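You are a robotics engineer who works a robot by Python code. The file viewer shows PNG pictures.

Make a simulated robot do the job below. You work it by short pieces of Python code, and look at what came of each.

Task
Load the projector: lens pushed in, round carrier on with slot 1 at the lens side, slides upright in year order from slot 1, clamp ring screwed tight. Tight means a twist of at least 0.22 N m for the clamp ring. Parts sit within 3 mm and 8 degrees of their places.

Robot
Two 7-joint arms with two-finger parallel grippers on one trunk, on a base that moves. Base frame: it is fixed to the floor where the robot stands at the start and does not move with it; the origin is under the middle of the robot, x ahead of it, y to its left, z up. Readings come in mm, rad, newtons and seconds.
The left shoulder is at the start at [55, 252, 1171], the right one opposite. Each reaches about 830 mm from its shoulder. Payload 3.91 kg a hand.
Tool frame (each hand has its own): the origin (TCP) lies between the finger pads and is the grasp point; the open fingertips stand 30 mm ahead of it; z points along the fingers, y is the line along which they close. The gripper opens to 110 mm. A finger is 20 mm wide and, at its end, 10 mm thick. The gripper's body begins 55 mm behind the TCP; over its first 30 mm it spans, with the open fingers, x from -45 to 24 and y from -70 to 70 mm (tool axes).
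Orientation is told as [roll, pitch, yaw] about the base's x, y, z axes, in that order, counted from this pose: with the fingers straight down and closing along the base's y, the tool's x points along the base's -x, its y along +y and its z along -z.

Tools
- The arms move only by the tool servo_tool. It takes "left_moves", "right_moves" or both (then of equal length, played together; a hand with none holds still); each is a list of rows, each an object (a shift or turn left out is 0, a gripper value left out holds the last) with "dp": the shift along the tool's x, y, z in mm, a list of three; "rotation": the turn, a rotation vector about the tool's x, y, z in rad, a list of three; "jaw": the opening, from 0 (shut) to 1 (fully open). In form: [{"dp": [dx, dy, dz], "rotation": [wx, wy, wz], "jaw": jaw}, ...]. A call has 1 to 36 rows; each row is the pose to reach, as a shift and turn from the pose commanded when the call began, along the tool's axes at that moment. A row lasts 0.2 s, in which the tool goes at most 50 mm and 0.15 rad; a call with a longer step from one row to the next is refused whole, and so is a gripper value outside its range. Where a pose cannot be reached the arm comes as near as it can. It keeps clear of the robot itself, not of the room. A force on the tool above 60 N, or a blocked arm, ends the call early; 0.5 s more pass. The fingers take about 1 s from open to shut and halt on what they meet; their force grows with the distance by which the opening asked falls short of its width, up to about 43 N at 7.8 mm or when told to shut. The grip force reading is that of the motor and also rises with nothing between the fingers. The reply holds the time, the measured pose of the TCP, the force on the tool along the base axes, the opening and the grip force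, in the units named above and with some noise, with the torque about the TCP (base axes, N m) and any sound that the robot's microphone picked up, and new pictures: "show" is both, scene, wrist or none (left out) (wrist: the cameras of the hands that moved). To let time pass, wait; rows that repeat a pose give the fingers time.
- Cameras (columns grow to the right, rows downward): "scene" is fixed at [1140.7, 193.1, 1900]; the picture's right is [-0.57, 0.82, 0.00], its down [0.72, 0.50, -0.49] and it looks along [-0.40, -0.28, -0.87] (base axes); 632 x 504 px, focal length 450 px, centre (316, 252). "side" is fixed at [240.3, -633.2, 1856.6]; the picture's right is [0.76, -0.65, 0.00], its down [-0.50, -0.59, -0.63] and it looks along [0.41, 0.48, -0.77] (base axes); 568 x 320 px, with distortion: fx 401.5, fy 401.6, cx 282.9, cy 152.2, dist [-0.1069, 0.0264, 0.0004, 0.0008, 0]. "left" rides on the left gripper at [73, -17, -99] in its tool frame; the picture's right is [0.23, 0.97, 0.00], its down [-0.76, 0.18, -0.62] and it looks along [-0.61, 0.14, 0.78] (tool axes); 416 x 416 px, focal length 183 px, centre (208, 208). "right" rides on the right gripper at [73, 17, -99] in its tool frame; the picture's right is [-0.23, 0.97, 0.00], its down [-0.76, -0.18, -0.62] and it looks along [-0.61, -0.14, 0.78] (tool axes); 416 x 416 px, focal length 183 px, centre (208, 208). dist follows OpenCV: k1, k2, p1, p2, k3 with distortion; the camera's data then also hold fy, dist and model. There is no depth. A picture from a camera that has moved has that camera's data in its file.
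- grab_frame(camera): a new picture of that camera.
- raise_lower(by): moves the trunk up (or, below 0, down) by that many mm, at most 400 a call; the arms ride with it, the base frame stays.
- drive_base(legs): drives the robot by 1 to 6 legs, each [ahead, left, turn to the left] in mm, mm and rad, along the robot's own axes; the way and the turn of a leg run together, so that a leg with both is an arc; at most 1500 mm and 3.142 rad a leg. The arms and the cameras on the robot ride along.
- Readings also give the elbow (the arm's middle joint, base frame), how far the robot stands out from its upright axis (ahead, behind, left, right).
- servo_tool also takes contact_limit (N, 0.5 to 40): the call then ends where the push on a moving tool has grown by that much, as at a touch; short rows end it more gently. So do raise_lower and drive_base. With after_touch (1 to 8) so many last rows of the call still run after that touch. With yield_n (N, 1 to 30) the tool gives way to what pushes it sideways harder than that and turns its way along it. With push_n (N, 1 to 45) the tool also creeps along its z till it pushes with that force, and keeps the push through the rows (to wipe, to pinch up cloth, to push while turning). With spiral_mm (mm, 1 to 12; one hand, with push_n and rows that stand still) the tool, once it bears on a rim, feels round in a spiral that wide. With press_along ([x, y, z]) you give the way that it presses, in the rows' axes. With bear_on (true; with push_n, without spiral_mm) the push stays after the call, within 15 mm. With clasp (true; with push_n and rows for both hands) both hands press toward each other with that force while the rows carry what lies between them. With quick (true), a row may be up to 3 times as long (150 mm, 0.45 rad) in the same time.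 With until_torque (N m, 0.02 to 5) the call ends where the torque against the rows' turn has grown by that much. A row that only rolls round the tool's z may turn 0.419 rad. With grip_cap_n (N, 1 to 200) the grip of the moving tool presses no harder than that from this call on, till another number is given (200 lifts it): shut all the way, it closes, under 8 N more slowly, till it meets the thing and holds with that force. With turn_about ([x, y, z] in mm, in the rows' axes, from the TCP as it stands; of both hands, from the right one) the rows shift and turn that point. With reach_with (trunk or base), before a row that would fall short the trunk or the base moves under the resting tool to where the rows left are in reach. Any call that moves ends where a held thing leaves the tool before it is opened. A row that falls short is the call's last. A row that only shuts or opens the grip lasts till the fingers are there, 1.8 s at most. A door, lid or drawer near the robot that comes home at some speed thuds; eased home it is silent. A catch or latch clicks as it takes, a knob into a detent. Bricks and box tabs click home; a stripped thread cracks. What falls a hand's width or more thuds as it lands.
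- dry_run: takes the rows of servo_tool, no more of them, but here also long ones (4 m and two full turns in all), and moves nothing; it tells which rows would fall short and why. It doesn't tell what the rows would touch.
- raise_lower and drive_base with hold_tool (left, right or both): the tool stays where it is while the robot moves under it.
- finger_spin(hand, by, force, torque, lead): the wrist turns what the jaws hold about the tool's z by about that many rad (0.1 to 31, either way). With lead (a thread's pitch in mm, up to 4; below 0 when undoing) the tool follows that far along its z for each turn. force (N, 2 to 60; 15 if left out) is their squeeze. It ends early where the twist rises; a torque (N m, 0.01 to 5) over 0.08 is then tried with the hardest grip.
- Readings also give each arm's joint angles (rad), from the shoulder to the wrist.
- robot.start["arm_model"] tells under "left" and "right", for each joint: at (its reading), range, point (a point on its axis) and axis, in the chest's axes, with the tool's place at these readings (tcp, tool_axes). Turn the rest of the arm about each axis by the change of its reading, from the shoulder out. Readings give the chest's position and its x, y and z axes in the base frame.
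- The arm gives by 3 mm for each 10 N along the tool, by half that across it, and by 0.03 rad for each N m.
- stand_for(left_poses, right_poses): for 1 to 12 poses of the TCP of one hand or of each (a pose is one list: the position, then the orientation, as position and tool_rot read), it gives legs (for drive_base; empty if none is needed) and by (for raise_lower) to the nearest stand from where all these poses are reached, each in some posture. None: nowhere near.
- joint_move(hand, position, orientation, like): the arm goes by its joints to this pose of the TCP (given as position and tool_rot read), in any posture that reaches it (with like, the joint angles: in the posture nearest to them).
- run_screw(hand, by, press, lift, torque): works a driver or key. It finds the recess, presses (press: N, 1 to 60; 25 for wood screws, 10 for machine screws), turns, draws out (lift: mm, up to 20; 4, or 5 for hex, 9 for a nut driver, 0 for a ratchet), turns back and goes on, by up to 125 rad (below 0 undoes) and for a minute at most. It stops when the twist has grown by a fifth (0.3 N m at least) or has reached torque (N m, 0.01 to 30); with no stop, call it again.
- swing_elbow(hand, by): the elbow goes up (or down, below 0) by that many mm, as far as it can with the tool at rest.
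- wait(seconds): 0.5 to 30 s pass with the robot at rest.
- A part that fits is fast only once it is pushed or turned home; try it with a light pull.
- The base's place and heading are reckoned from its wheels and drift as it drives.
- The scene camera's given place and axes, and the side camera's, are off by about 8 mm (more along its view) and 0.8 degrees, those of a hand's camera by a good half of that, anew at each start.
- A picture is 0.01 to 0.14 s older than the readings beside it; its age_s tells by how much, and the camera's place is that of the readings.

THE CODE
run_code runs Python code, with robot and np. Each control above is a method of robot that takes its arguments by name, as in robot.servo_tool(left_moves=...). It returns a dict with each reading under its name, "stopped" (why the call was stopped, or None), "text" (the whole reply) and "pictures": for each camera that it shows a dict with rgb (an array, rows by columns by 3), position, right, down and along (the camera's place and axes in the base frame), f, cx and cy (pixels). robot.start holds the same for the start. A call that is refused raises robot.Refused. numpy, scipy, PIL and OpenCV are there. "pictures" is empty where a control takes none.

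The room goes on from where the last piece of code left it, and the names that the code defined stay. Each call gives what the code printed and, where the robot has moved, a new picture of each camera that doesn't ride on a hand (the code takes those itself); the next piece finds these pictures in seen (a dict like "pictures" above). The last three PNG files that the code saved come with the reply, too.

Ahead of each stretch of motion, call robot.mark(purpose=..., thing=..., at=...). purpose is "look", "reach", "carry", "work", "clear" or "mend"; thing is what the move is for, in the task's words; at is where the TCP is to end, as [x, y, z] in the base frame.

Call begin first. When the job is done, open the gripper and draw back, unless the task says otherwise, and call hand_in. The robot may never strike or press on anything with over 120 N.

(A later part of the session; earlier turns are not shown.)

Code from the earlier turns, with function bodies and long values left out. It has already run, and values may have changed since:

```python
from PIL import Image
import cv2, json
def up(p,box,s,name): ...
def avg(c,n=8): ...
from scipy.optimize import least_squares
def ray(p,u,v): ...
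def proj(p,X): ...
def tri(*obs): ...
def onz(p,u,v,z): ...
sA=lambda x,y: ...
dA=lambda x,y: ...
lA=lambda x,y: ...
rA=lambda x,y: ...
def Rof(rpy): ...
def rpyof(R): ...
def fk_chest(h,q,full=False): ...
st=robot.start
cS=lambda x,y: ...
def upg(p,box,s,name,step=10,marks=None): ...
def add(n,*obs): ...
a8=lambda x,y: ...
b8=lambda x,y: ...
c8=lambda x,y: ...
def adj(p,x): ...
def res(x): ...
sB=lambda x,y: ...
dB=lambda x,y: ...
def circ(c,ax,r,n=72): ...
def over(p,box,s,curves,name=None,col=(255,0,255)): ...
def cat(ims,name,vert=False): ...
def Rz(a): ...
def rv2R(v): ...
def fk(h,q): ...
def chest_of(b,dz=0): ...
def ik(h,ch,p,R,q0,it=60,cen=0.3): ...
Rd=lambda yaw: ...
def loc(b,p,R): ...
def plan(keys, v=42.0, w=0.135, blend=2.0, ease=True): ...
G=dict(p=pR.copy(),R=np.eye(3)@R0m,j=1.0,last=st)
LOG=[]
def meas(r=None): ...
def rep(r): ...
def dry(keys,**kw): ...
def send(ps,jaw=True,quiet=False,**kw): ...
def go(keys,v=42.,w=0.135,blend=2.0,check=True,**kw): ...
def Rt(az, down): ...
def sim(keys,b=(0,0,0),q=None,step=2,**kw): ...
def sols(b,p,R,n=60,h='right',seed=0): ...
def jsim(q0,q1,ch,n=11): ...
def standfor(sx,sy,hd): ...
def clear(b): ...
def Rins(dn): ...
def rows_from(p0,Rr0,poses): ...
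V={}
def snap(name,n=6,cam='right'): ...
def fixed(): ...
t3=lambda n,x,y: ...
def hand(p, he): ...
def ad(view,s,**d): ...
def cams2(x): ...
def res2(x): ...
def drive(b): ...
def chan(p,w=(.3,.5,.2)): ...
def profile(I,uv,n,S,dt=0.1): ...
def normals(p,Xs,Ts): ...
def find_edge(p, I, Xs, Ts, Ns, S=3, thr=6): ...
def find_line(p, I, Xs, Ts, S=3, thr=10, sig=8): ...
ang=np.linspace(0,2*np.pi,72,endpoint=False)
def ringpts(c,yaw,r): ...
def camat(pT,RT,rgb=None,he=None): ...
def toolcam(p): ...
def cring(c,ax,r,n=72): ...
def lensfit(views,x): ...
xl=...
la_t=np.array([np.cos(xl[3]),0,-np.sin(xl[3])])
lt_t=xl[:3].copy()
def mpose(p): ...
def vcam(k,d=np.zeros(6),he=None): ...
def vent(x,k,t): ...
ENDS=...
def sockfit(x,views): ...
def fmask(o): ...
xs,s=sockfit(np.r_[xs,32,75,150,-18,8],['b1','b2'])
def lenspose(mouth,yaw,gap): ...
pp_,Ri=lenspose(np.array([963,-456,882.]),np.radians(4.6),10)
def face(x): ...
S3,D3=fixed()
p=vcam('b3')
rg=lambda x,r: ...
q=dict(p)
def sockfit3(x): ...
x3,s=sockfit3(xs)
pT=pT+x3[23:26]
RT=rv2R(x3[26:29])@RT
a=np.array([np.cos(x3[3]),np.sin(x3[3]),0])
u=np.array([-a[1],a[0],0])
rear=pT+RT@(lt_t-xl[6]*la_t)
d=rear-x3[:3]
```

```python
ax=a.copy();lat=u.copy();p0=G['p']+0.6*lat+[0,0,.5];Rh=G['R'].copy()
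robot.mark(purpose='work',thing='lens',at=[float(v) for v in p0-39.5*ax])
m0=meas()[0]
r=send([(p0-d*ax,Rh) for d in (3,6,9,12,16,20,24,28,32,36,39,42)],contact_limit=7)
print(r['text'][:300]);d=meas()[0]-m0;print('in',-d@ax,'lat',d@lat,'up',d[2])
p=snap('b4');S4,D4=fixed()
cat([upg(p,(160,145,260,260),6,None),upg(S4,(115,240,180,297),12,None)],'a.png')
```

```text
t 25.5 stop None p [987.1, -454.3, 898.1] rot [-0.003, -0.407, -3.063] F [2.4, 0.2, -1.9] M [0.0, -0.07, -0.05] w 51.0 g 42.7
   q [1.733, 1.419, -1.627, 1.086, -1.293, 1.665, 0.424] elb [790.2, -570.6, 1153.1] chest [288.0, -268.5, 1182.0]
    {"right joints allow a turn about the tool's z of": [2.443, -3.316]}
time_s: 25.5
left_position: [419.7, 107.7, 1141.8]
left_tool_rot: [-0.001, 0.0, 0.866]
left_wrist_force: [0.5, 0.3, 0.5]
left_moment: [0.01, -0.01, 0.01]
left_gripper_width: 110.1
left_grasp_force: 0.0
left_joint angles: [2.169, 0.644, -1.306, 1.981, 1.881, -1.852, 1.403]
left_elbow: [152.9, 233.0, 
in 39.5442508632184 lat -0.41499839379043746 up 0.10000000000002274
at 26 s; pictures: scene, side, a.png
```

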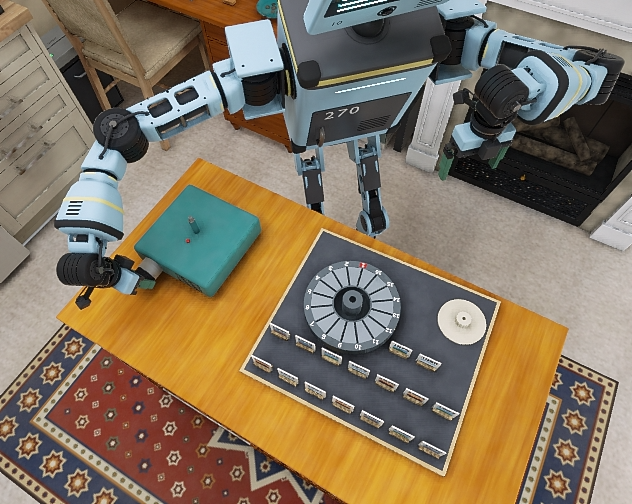

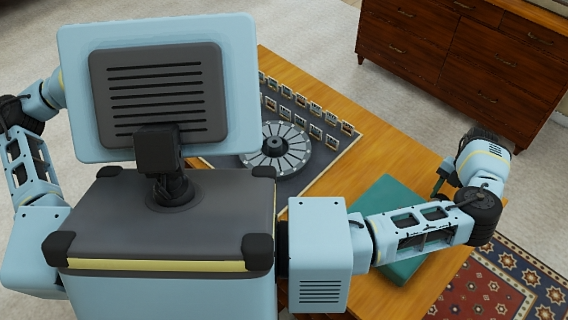

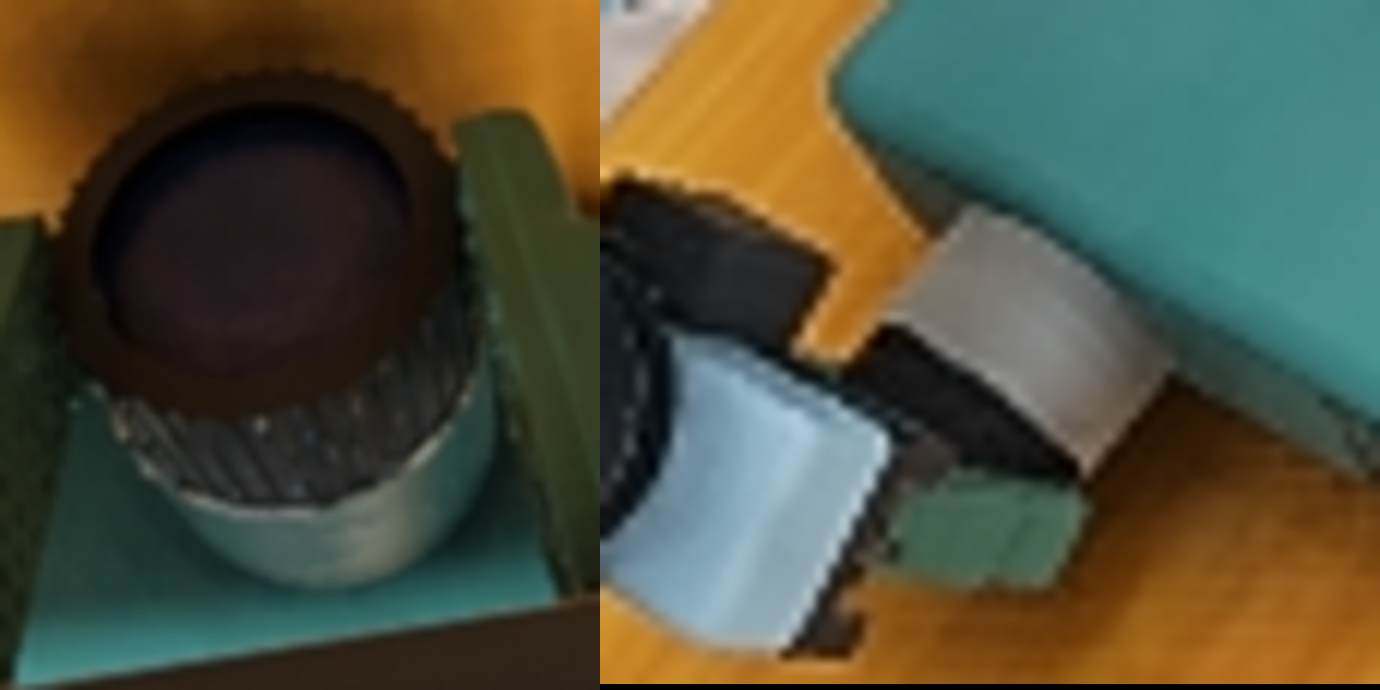

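```python
p1=G['p'].copy();m1=meas()[0]
r=send([(p1-d*ax,Rh) for d in (1.2,2.4,3.6,4.8,6,7,8)],contact_limit=10)
d=meas()[0]-m1;print('in',-d@ax,'lat',d@lat,'up',d[2])
p=snap('b5');S5,D5=fixed()
cat([upg(p,(160,145,260,260),6,None),upg(S5,(115,240,180,297),12,None)],'a.png')
def shift(A,B,box):
    f=lambda P:np.float32(P['rgb'][box[1]:box[3],box[0]:box[2]].mean(2))
    w=np.eye(2,3,dtype=np.float32);cv2.findTransformECC(f(A),f(B),w,cv2.MOTION_TRANSLATION,(3,100,1e-6),None,3);return w[:,2]
print('projector shift px',shift(S3,S5,(170,180,265,300)))
```

```text
t 26.9 stop stopped in row 4 (right hand): the force on the tool changed by as much as was asked; the commanded pose now lies on the row's line, as far along as the tool got p [986.8, -454.2, 898.4] rot [-0.004, -0.4, -3.067] F [4.1, -1.0, -0.9] M [0.01, 0.02, -0.01] w 51.0 g 42.6
   q [1.733, 1.424, -1.623, 1.094, -1.293, 1.658, 0.429] elb [787.1, -572.7, 1156.1] chest [287.9, -268.5, 1182.0]
    {"right joints allow a turn about the tool's z of": [2.443, -3.316], 'stopped in row 4 (right hand)': "the force on the tool changed by as much as was asked; the commanded pose now lies on the row's line, as far along as the tool got"}
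in 0.29159189213198344 lat 0.12236898480797809 up 0.2999999999999545
projector shift px [ 0.   -0.09]
at 27 s; pictures: scene, side, a.png
```

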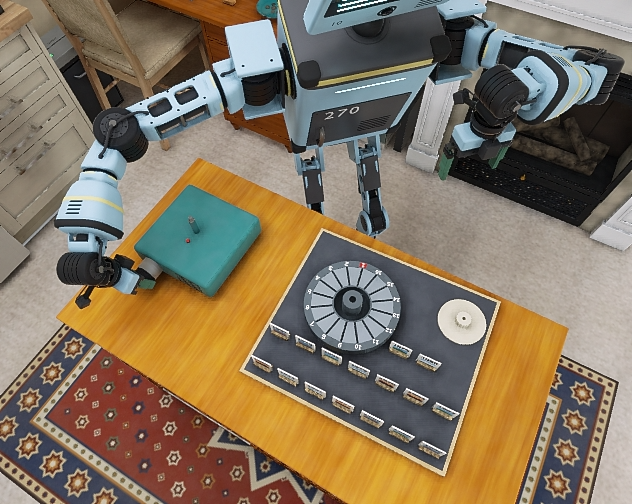

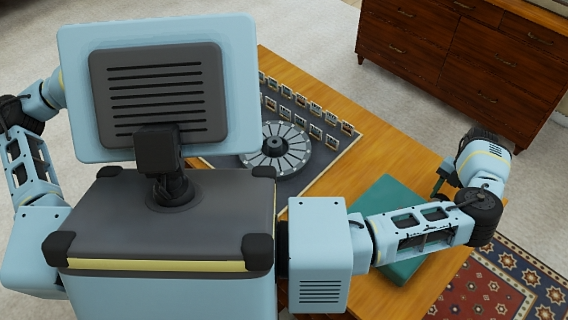

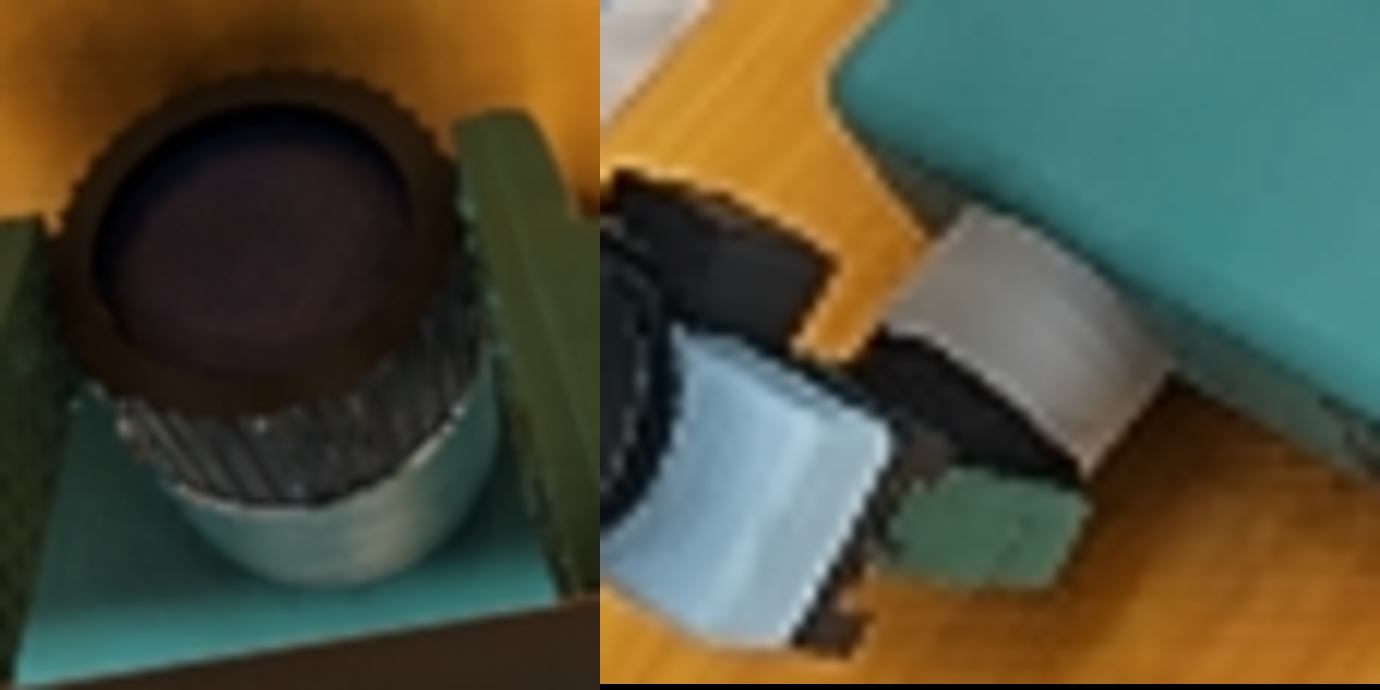

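```python
m2=meas()[0];p2=G['p'].copy();Rh=G['R'].copy()
r=send([(p2+d*ax,Rh) for d in (1.5,3,3,3)])
d=meas()[0]-m2;print('out',d@ax,'lat',d@lat,'up',d[2])
p=snap('b6');cat([upg(V[k],(170,200,255,255),7,None) for k in ('b5','b6')],'a.png')
```

```text
t 28.4 stop None p [988.0, -454.7, 897.8] rot [-0.002, -0.404, -3.058] F [0.8, 0.4, -0.5] M [0.03, -0.02, -0.01] w 51.0 g 42.8
   q [1.73, 1.412, -1.623, 1.075, -1.295, 1.667, 0.415] elb [789.1, -571.4, 1152.7] chest [287.5, -268.3, 1182.1]
    {'left_mean force': [0.13, -0.02, -0.06], 'right_mean force': [-0.45, 0.31, -0.82], "right joints allow a turn about the tool's z of": [2.443, -3.316]}
out 1.1588160622985206 lat -0.5891904053521747 up -0.6000000000000227
at 28 s; pictures: scene, side, a.png
```

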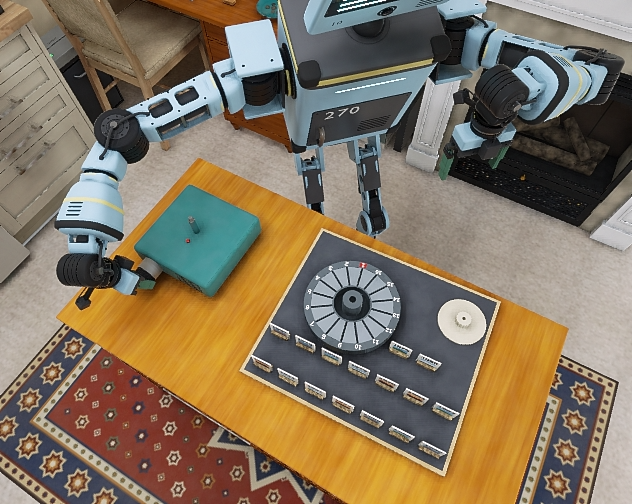

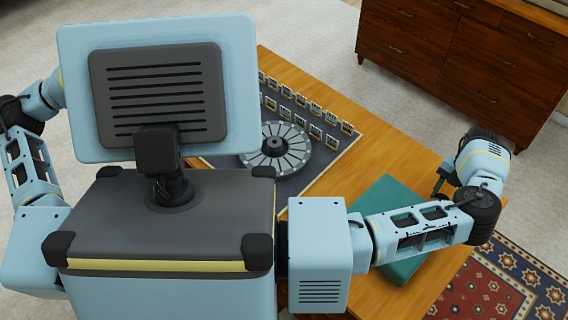

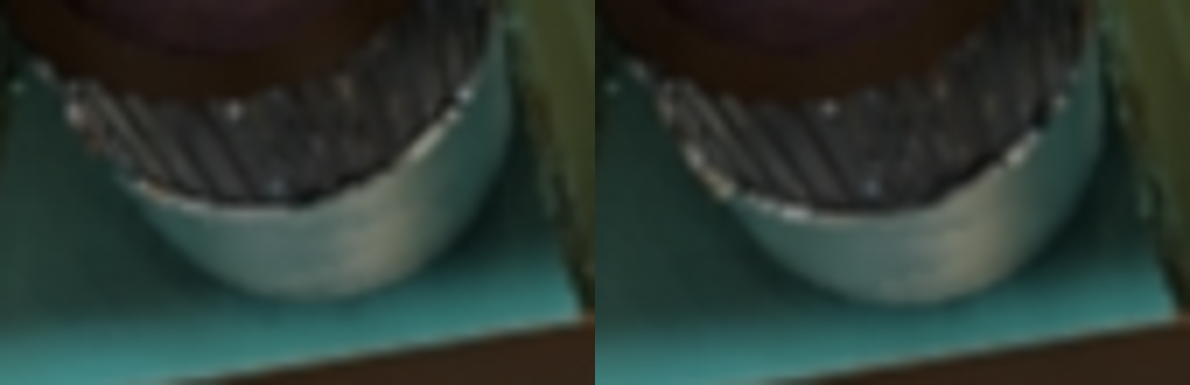

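```python
p3=G['p'].copy()
r=send([(p3+d*ax,Rh) for d in (1,2,3,3,3)],contact_limit=4)
d=meas()[0]-m2;print('out',d@ax,'lat',d@lat,'up',d[2])
p=snap('b7');cat([upg(V[k],(170,200,255,255),7,None) for k in ('b5','b7')],'a.png')
for r in LOG[-4:]: print([k for k in r.keys() if k not in st.keys()])
```

```text
t 29.6 stop None p [989.8, -454.0, 898.8] rot [0.001, -0.406, -3.059] F [-0.1, 0.7, -1.1] M [-0.04, 0.04, -0.04] w 51.0 g 43.2
   q [1.73, 1.401, -1.623, 1.056, -1.297, 1.672, 0.407] elb [789.7, -567.2, 1151.0] chest [287.5, -268.4, 1182.0]
    {'left_mean force': [0.47, -0.16, -0.64], 'right_mean force': [-0.34, 0.48, -0.57], "right joints allow a turn about the tool's z of": [2.618, -3.316]}
out 3.006536996069491 lat -0.027116254635071804 up 0.39999999999997726
["right joints allow a turn about the tool's z of"]
["right joints allow a turn about the tool's z of", 'stopped in row 4 (right hand)']
['left_mean force', 'right_mean force', "right joints allow a turn about the tool's z of"]
['left_mean force', 'right_mean force', "right joints allow a turn about the tool's z of"]
at 30 s; pictures: scene, side, a.png
```

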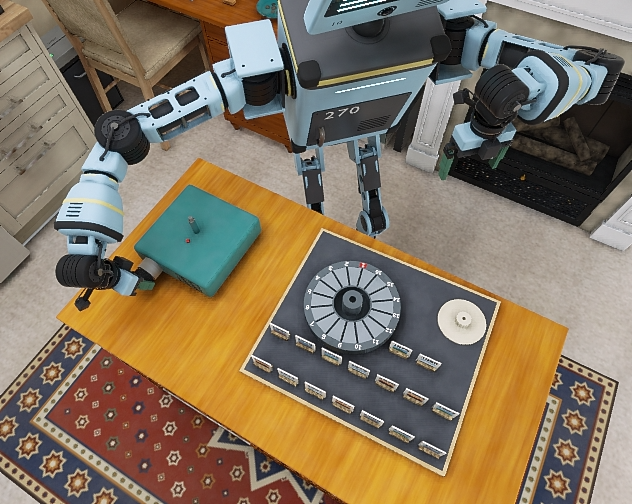

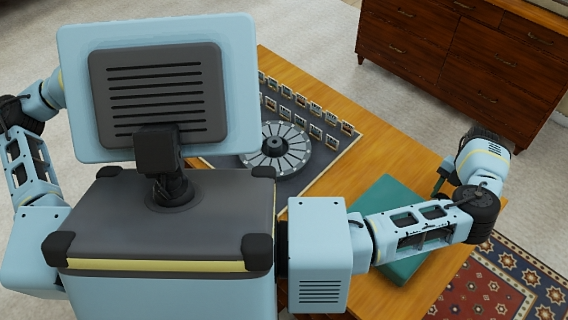

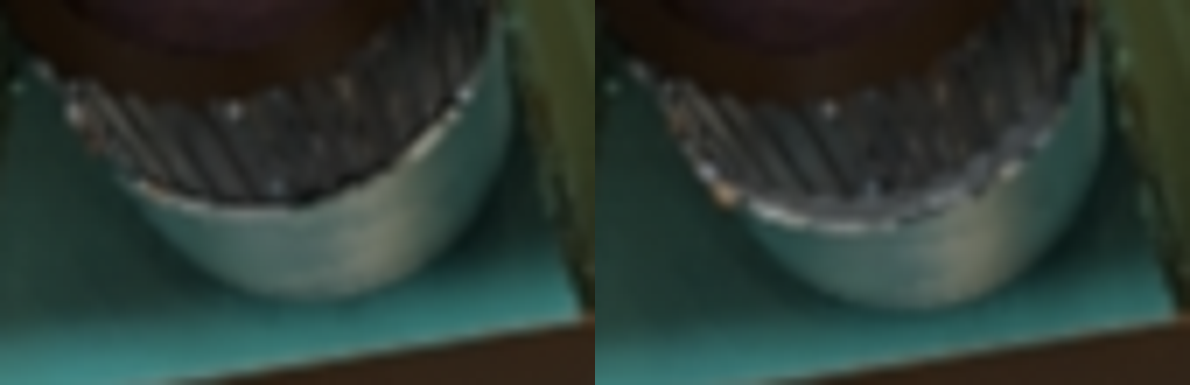

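```python
robot.mark(purpose='work',thing='lens',at=[float(v) for v in m2])
p4=G['p'].copy()
r=send([(p4+d*ax,Rh) for d in (6,15,24,31,34,31,24,16,9,3,-1,-4,-7,-9,-11,-12,-12,-12,-12)])
d=meas()[0]-m2;print('out',d@ax,'lat',d@lat,'up',d[2])
p=snap('b8');S5,D5=fixed();print('projector shift px',shift(S3,S5,(170,180,265,300)))
cat([upg(V[k],(170,150,255,255),7,None) for k in ('b5','b8')],'a.png')
```

```text
t 33.5 stop None p [986.7, -454.7, 899.0] rot [-0.002, -0.389, -3.065] F [20.0, -0.5, -3.1] M [-0.01, -0.26, -0.12] w 51.0 g 42.8
   q [1.717, 1.438, -1.599, 1.122, -1.306, 1.653, 0.445] elb [788.0, -572.7, 1155.2] chest [291.1, -268.6, 1181.9]
    {'left_mean force': [0.14, 0.06, -0.09], 'right_mean force': [19.43, -0.07, -2.43], "right joints allow a turn about the tool's z of": [2.443, -3.316]}
out -0.13747199726624632 lat -0.4910208243726644 up 0.6000000000000227
projector shift px [ 0.02 -0.07]
at 34 s; pictures: scene, side, a.png
```

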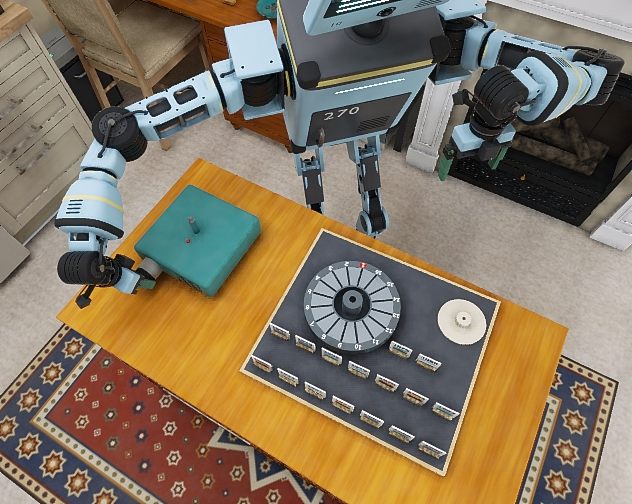

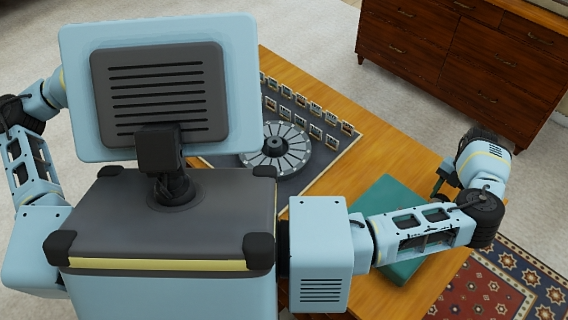

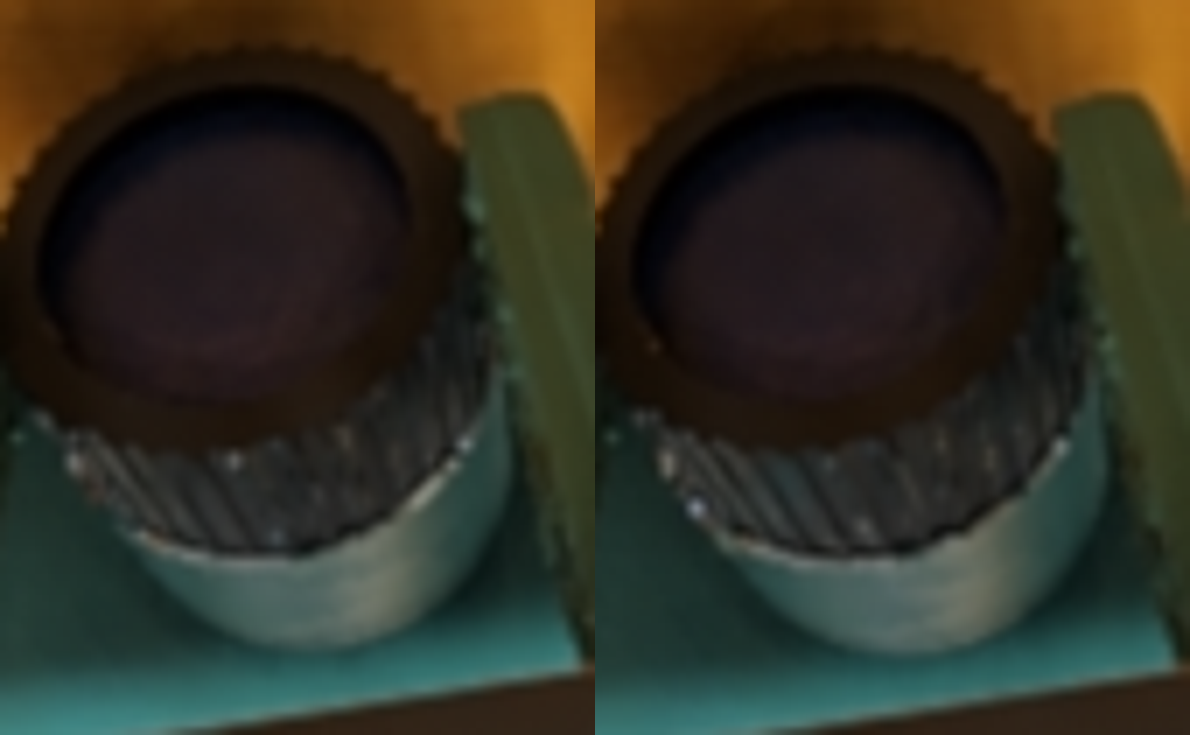

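```python
r=send([(p4+d*ax,Rh) for d in (-8,-4.5,-2.5,-1,-1,-1)])
d=meas()[0]-m2;print('out',d@ax,'lat',d@lat,'up',d[2])
p=snap('b9');cat([upg(V[k],(170,200,255,255),7,None) for k in ('b8','b9')],'a.png')
```

```text
t 34.8 stop None p [989.0, -455.7, 897.9] rot [0.001, -0.407, -3.058] F [0.0, 0.3, -1.8] M [0.04, -0.04, -0.03] w 51.0 g 43.4
   q [1.712, 1.407, -1.599, 1.065, -1.302, 1.674, 0.41] elb [792.8, -565.5, 1151.9] chest [289.7, -269.8, 1182.7]
    {'left_mean force': [-0.47, 0.13, -0.09], 'right_mean force': [-0.59, -0.05, -1.49], "right joints allow a turn about the tool's z of": [2.618, -3.316]}
out 2.080445661210289 lat -1.66185012884781 up -0.5
at 35 s; pictures: scene, side, a.png
```

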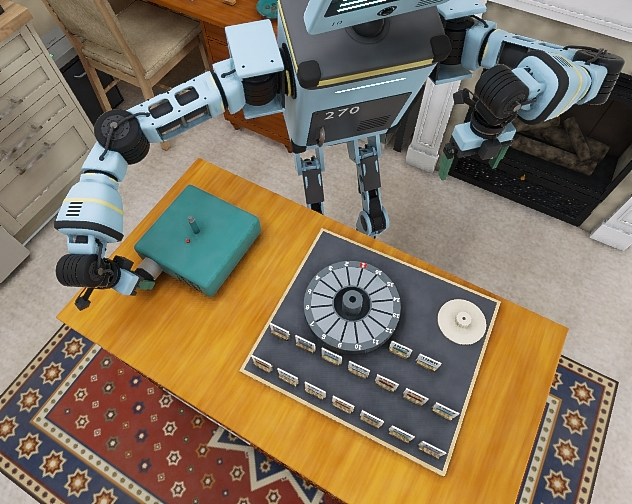

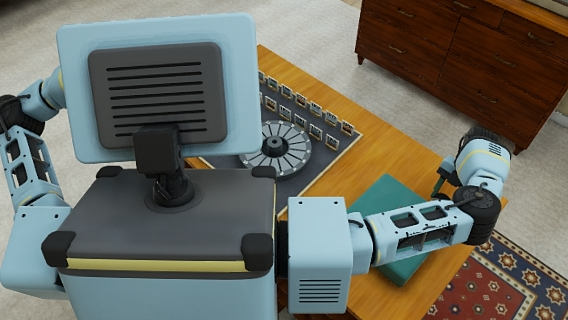

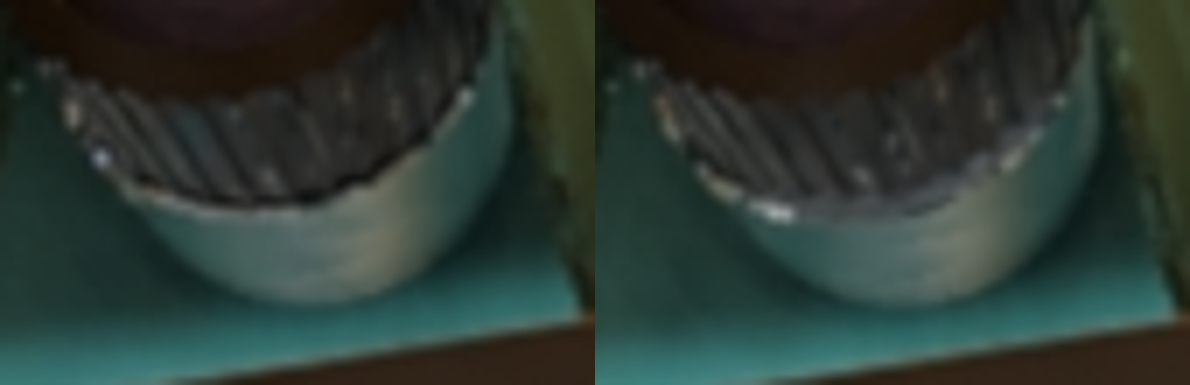

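```python
for r in LOG[-7:]: print(r['time_s'],r['robot x, y, heading'],r['chest position'],r['left_position'],r['right_position'],r['right_wrist_force'],r['right_moment'])
ims=[]
for k in ('b4','b5','b6','b7','b8','b9'):
    q=dict(V[k]);q['rgb']=np.clip(q['rgb']*1.7,0,255).astype(np.uint8);ims.append(upg(q,(178,205,248,250),9,None))
o=Image.new('RGB',(1260,1215))
for i,im in enumerate(ims): o.paste(im,((i%2)*630,(i//2)*405))
o.save('a.png')
q=dict(V['b2']);q['rgb']=np.clip(q['rgb']*2.,0,255).astype(np.uint8);q1=dict(V['b1']);q1['rgb']=np.clip(q1['rgb']*1.6,0,255).astype(np.uint8)
cat([upg(q,(183,125,235,170),12,None),upg(q1,(207,88,259,133),12,None)],'b.png')
q=dict(V['a1']);q['rgb']=np.clip(q['rgb']*2.5,0,255).astype(np.uint8);q1=dict(V['a2']);q1['rgb']=np.clip(q1['rgb']*2.5,0,255).astype(np.uint8)
cat([upg(q,(185,18,240,90),11,None),upg(q1,(182,130,237,202),11,None)],'c.png')
```

```text
22.8 [267.8, -294.8, 0.863] [287.6, -268.4, 1182.1] [419.2, 107.7, 1141.9] [1026.5, -450.9, 898.0] [-0.2, 0.0, -0.4] [0.02, -0.03, -0.01]
25.5 [267.9, -294.8, 0.863] [288.0, -268.5, 1182.0] [419.7, 107.7, 1141.8] [987.1, -454.3, 898.1] [2.4, 0.2, -1.9] [0.0, -0.07, -0.05]
26.9 [267.8, -294.8, 0.863] [287.9, -268.5, 1182.0] [419.6, 107.6, 1141.9] [986.8, -454.2, 898.4] [4.1, -1.0, -0.9] [0.01, 0.02, -0.01]
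28.4 [267.8, -294.8, 0.863] [287.5, -268.3, 1182.1] [419.2, 107.8, 1141.9] [988.0, -454.7, 897.8] [0.8, 0.4, -0.5] [0.03, -0.02, -0.01]
29.6 [267.8, -294.9, 0.863] [287.5, -268.4, 1182.0] [419.2, 107.8, 1141.8] [989.8, -454.0, 898.8] [-0.1, 0.7, -1.1] [-0.04, 0.04, -0.04]
33.5 [267.9, -294.9, 0.863] [291.1, -268.6, 1181.9] [420.9, 107.8, 1142.6] [986.7, -454.7, 899.0] [20.0, -0.5, -3.1] [-0.01, -0.26, -0.12]
34.8 [267.8, -294.9, 0.863] [289.7, -269.8, 1182.7] [419.4, 108.3, 1141.1] [989.0, -455.7, 897.9] [0.0, 0.3, -1.8] [0.04, -0.04, -0.03]
at 35 s; pictures: a.png, b.png, c.png
```

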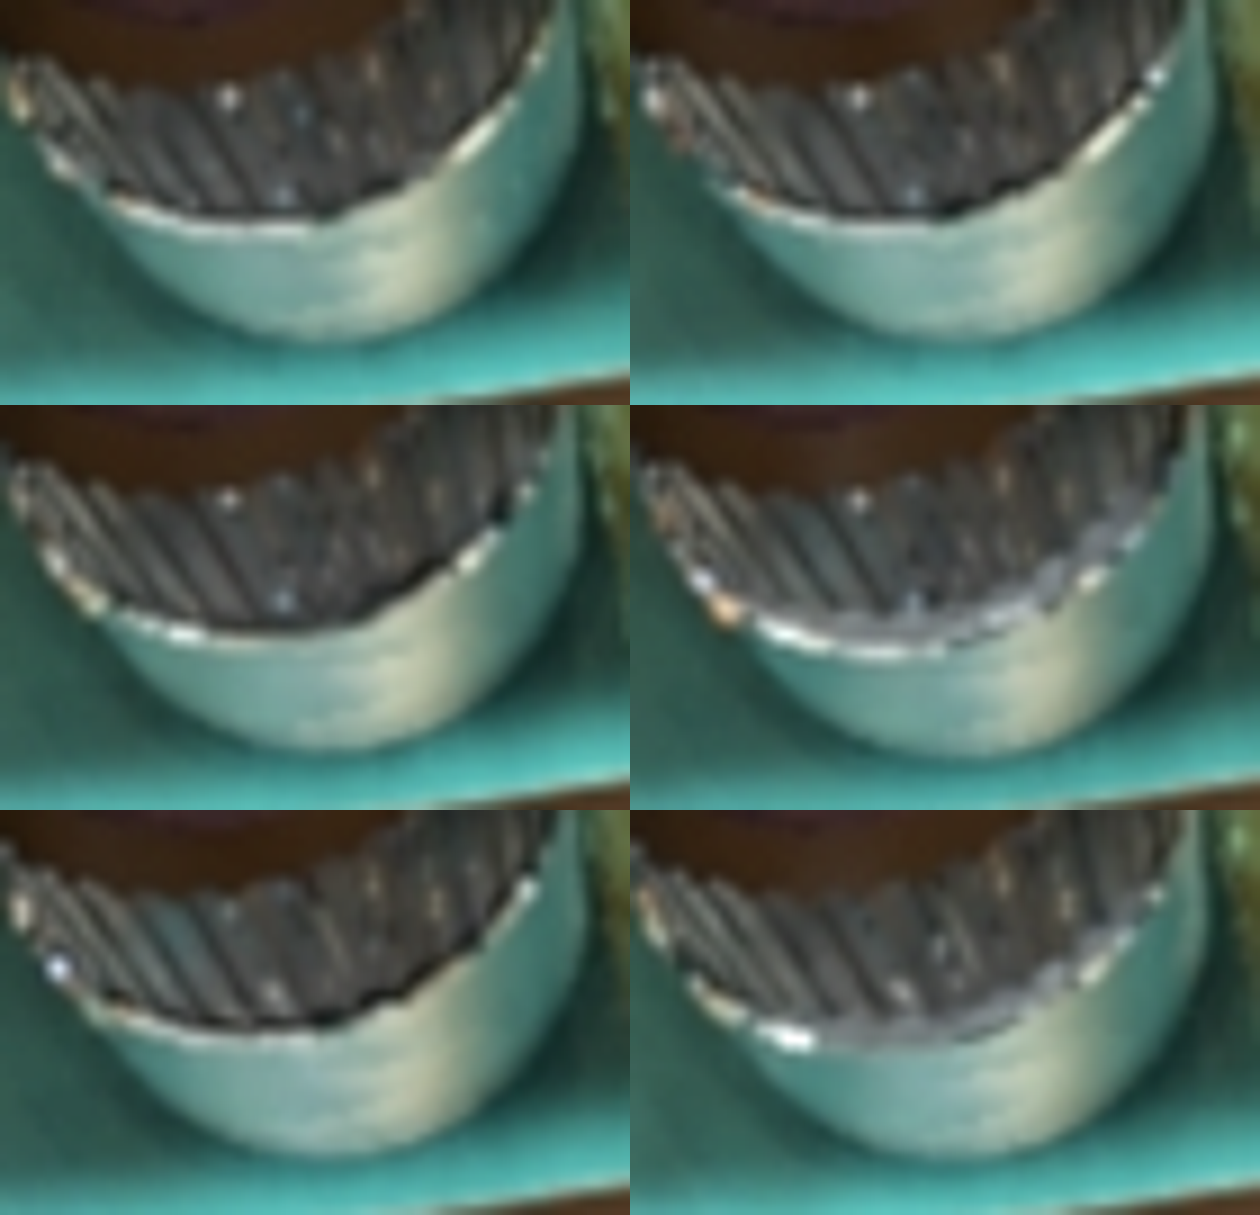

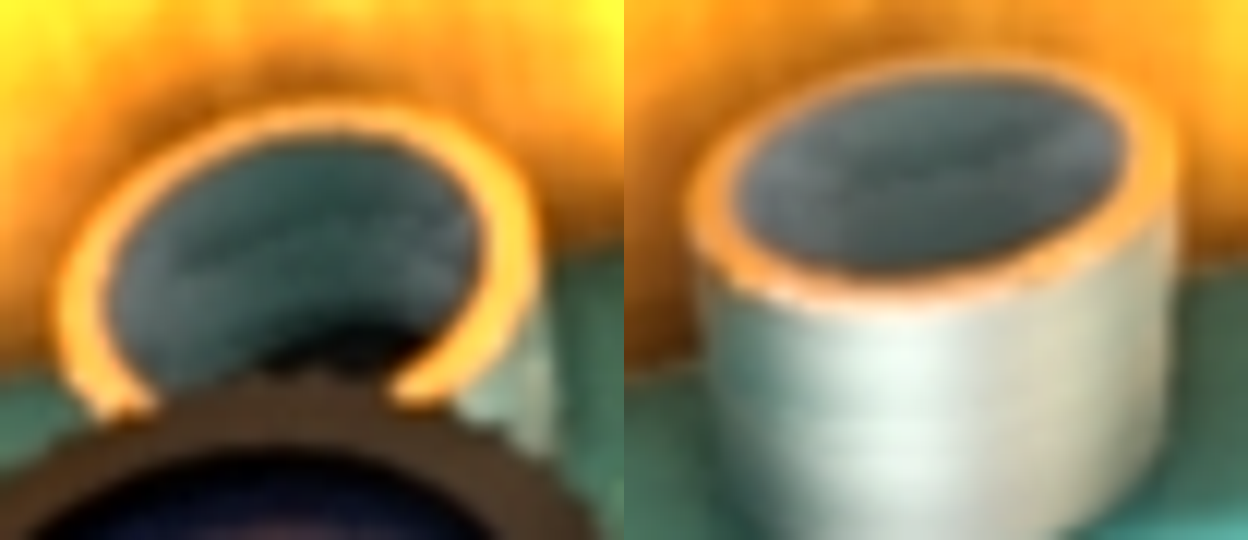

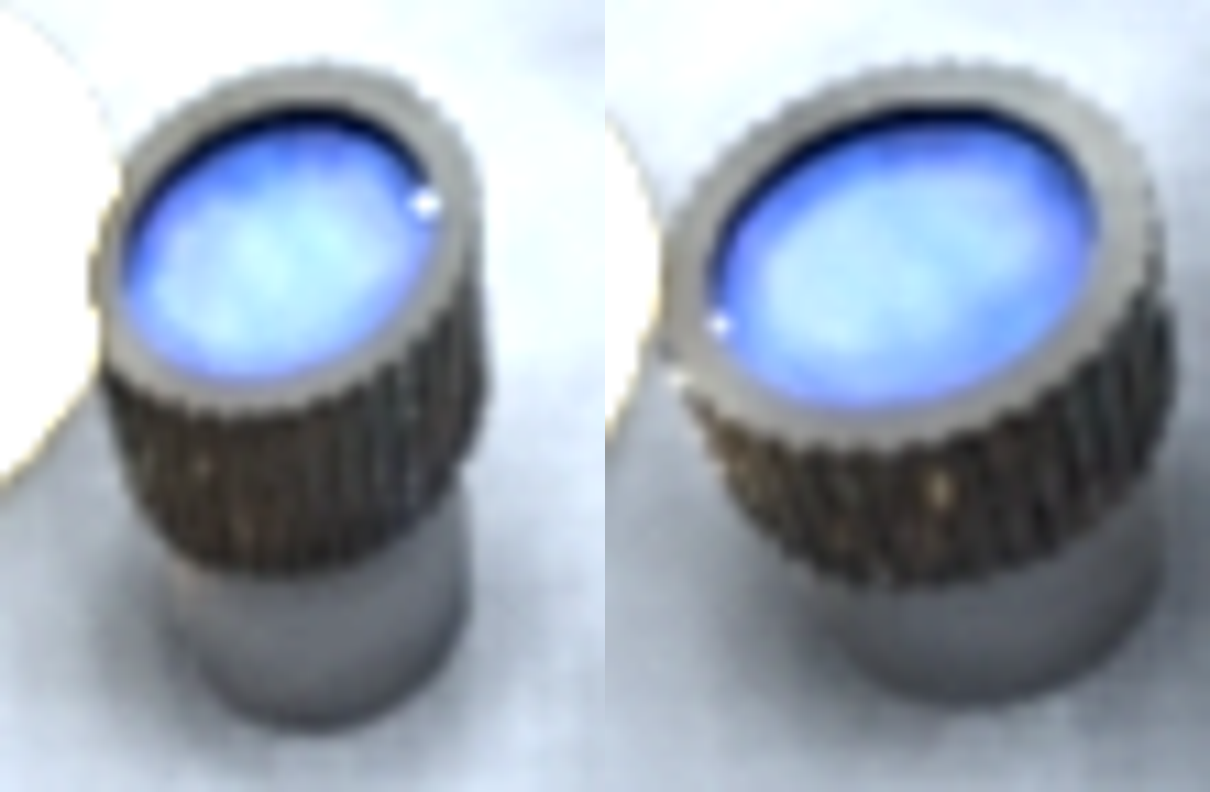

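```python
robot.mark(purpose='work',thing='lens',at=[float(v) for v in m2])
r=send([(p4+d*ax,Rh) for d in (5,15,26,35,39,39,35,26,17,9,3,-2,-6,-9,-12,-14.5,-16,-16,-16,-16)])
d=meas()[0]-m2;print('out',d@ax,'lat',d@lat,'up',d[2]);snap('b10')
r=send([(p4+d*ax,Rh) for d in (-12,-8,-5.5,-4.3,-4.3,-4.3)])
d=meas()[0]-m2;print('out',d@ax,'lat',d@lat,'up',d[2]);snap('b11')
S5,D5=fixed();print('projector shift px',shift(S3,S5,(170,180,265,300)))
def gapview(ks):
    ims=[]
    for k in ks:
        q=dict(V[k]);q['rgb']=np.clip(q['rgb']*1.7,0,255).astype(np.uint8);ims.append(upg(q,(178,205,248,250),9,None))
    cat(ims,'a.png')
gapview(['b10','b11'])
```

```text
t 38.9 stop None p [983.9, -455.5, 899.1] rot [-0.004, -0.384, -3.069] F [20.5, 1.6, -1.2] M [0.0, -0.46, -0.24] w 51.0 g 42.5
   q [1.695, 1.452, -1.573, 1.145, -1.311, 1.648, 0.456] elb [786.3, -578.9, 1153.0] chest [290.3, -270.4, 1182.1]
    {'left_mean force': [0.01, -0.2, 0.06], 'right_mean force': [21.06, 1.21, 0.05], "right joints allow a turn about the tool's z of": [2.443, -3.316]}
out -2.9898890984702273 lat -1.0772943789182179 up 0.7000000000000455
t 40.2 stop None p [986.1, -455.2, 898.8] rot [-0.002, -0.403, -3.059] F [0.0, 0.2, -3.3] M [0.03, -0.12, -0.04] w 51.0 g 42.6
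   q [1.691, 1.419, -1.571, 1.084, -1.309, 1.672, 0.421] elb [785.8, -569.3, 1149.8] chest [289.1, -269.7, 1181.4]
    {'left_mean force': [-0.12, -0.44, 0.05], 'right_mean force': [-0.12, 0.44, -2.73], "right joints allow a turn about the tool's z of": [2.443, -3.316]}
out -0.7735163251344569 lat -0.9442841175993535 up 0.39999999999997726
projector shift px [ 0.25 -0.4 ]
at 40 s; pictures: scene, side, a.png
```

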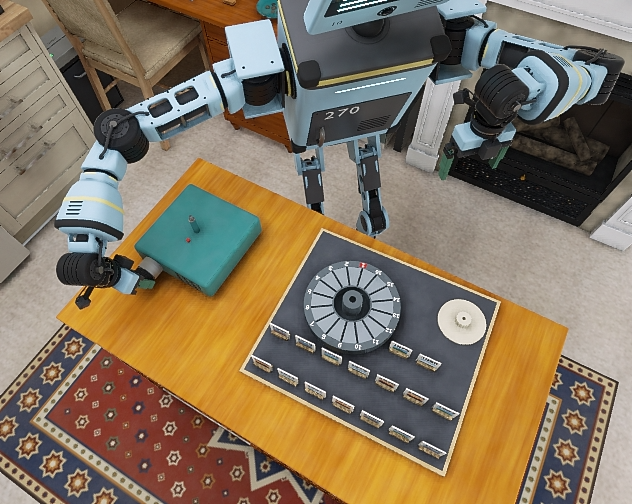

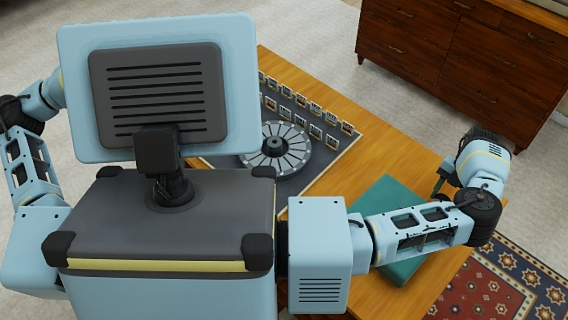

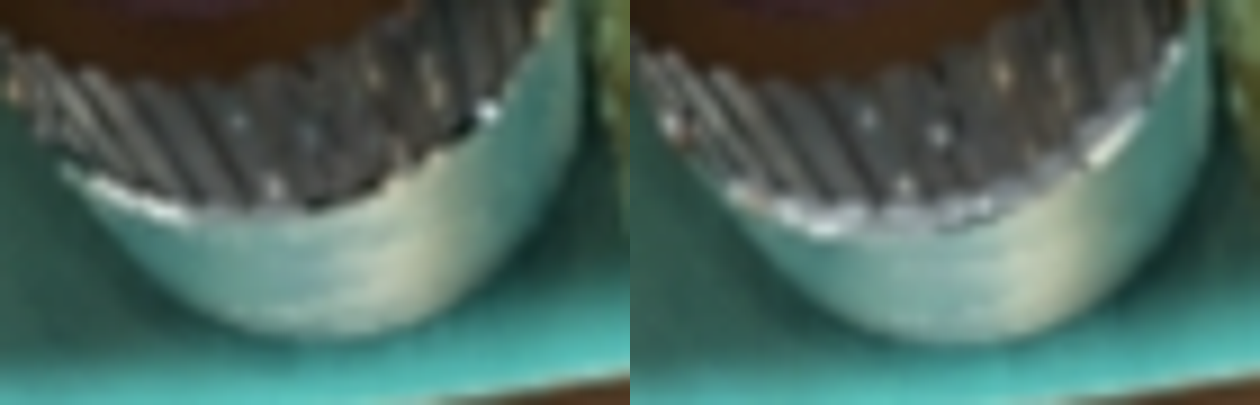

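```python
cv=[circ(lt_t,la_t,25.5),circ(lt_t,la_t,xl[4]),circ(lt_t-24*la_t,la_t,25.5)]
def br(p,g): q=dict(p);q['rgb']=np.clip(p['rgb']*float(g),0,255).astype(np.uint8);return q
cat([over(br(toolcam(V[k]),2),(160,145,250,255),7,cv) for k in ('b9','b11')],'a.png')
for nm,box in dict(front=(185,152,225,172),mid=(180,203,225,218),rearedge=(195,219,225,226)).items(): print(nm,shift(V['b9'],V['b11'],box))
for nm,box in dict(spindle=(183,212,205,248),c_near=(240,208,266,245),c_back=(178,180,205,200),c_front=(195,280,225,300),c_right=(132,232,150,252)).items(): print(nm,shift(S3,S5,box))
```

```text
front [-0.14 -0.28]
mid [-0.03 -0.42]
rearedge [-0.31 -0.25]
spindle [ 0.46 -0.66]
c_near [0.23 0.12]
c_back [ 0.52 -0.55]
c_front [-0.18 -0.23]
c_right [ 0.51 -0.55]
at 40 s; pictures: a.png
```

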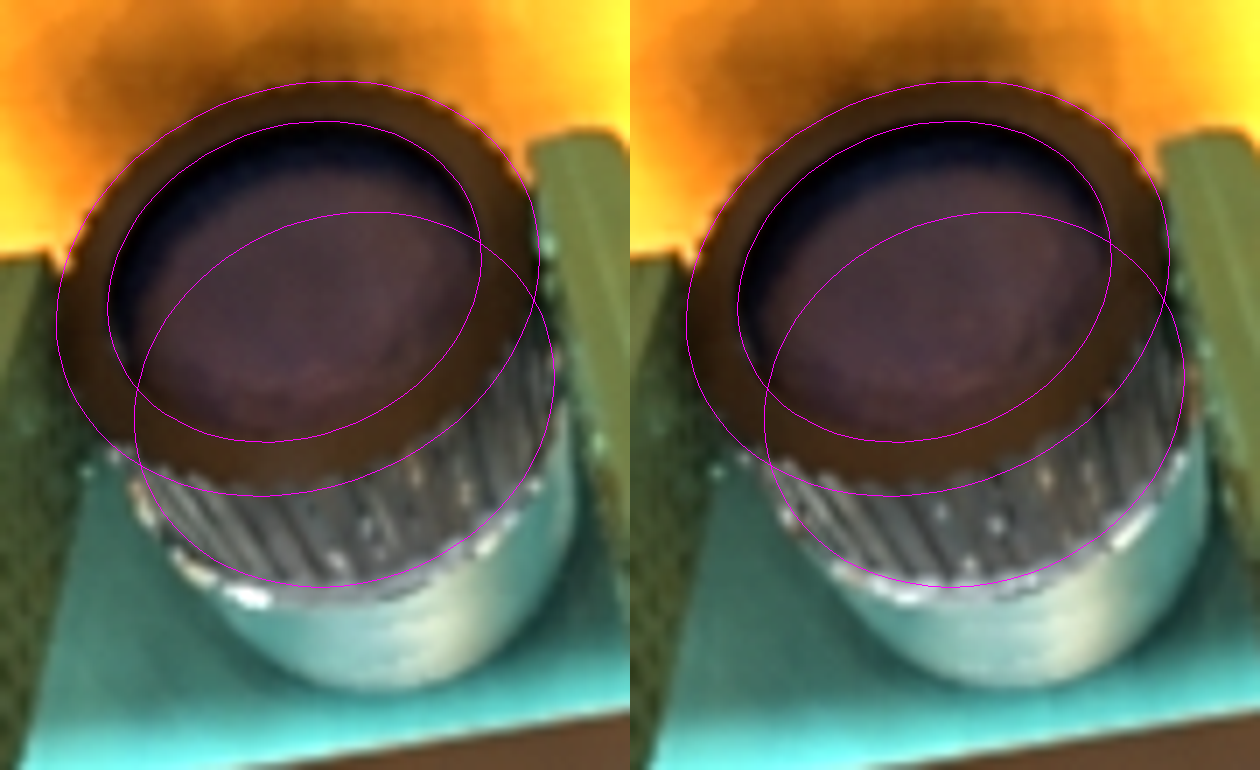

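```python
robot.mark(purpose='work',thing='lens',at=[float(v) for v in m2-2*ax])
p5=p4+[0,0,-.7];Rh2=Rz(np.radians(-.3))@Rh
send([(p5+d*ax,Rh2) for d in (0,10,21,29,33)],quiet=True)
r=send([(p5+d*ax,Rh2) for d in (29,24,19,14,9,4,0,-3,-5,-7,-8.5,-10,-11.5,-13,-14,-15)],contact_limit=13)
d=meas()[0]-m2;print('out',d@ax,'lat',d@lat,'up',d[2]);snap('b12');gapview(['b8','b12'])
```

```text
t 45.0 stop stopped in row 15 (right hand): the force on the tool changed by as much as was asked; the commanded pose now lies on the row's line, as far along as the tool got p [985.0, -457.0, 899.6] rot [-0.006, -0.393, -3.068] F [3.6, 0.0, -0.7] M [-0.02, -0.18, 0.02] w 51.0 g 42.9
   q [1.67, 1.44, -1.548, 1.121, -1.309, 1.658, 0.445] elb [784.1, -577.5, 1152.5] chest [289.5, -269.7, 1181.4]
    {"right joints allow a turn about the tool's z of": [2.443, -3.316], 'stopped in row 15 (right hand)': "the force on the tool changed by as much as was asked; the commanded pose now lies on the row's line, as far along as the tool got"}
out -2.006302564584033 lat -2.6560779392448994 up 1.2000000000000455
at 45 s; pictures: scene, side, a.png
```

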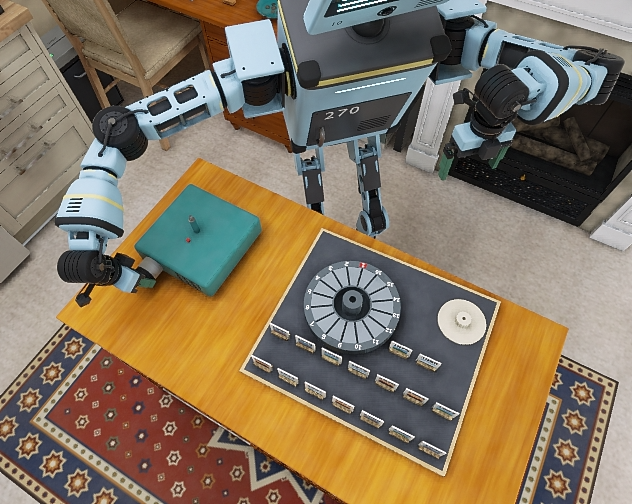

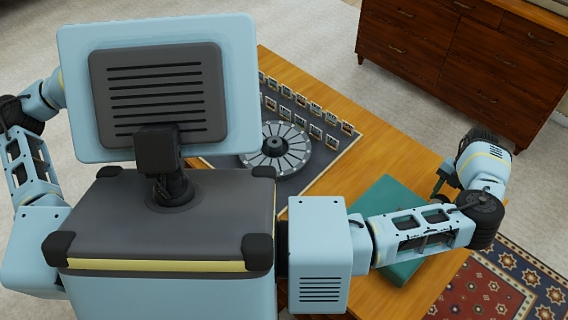

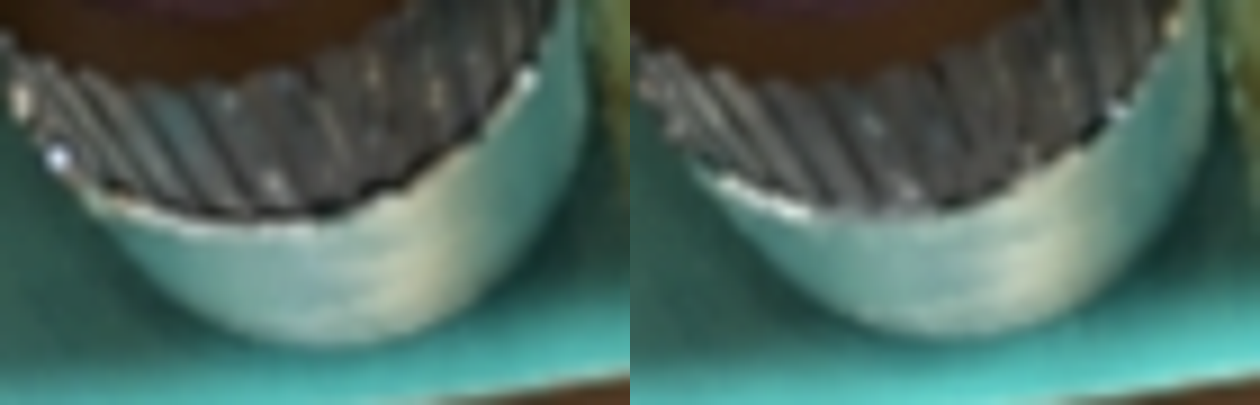

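```python
m3=meas()[0];p6=G['p'].copy();Rh=G['R'].copy()
r=send([(p6+d*ax,Rh) for d in (1.2,2.2,2.2,2.2,2.2)])
d=meas()[0]-m3;print('out',d@ax,'lat',d@lat,'up',d[2]);snap('b13');gapview(['b12','b13'])
print(shift(V['b12'],V['b13'],(175,236,245,250)),shift(V['b8'],V['b9'],(175,236,245,250)))
```

```text
t 46.1 stop None p [984.6, -456.4, 897.3] rot [0.002, -0.407, -3.067] F [-0.2, -0.3, -1.0] M [-0.02, -0.03, -0.02] w 51.0 g 43.0
   q [1.669, 1.422, -1.548, 1.094, -1.309, 1.674, 0.433] elb [789.6, -571.8, 1149.7] chest [289.1, -269.7, 1181.4]
    {'left_mean force': [0.34, -0.49, -0.04], 'right_mean force': [0.12, 0.29, -1.15], "right joints allow a turn about the tool's z of": [2.443, -3.316]}
out -0.35354882710629615 lat 0.6284928216390155 up -2.300000000000068
[0.02 0.35] [-0.09 -0.02]
at 46 s; pictures: scene, side, a.png
```

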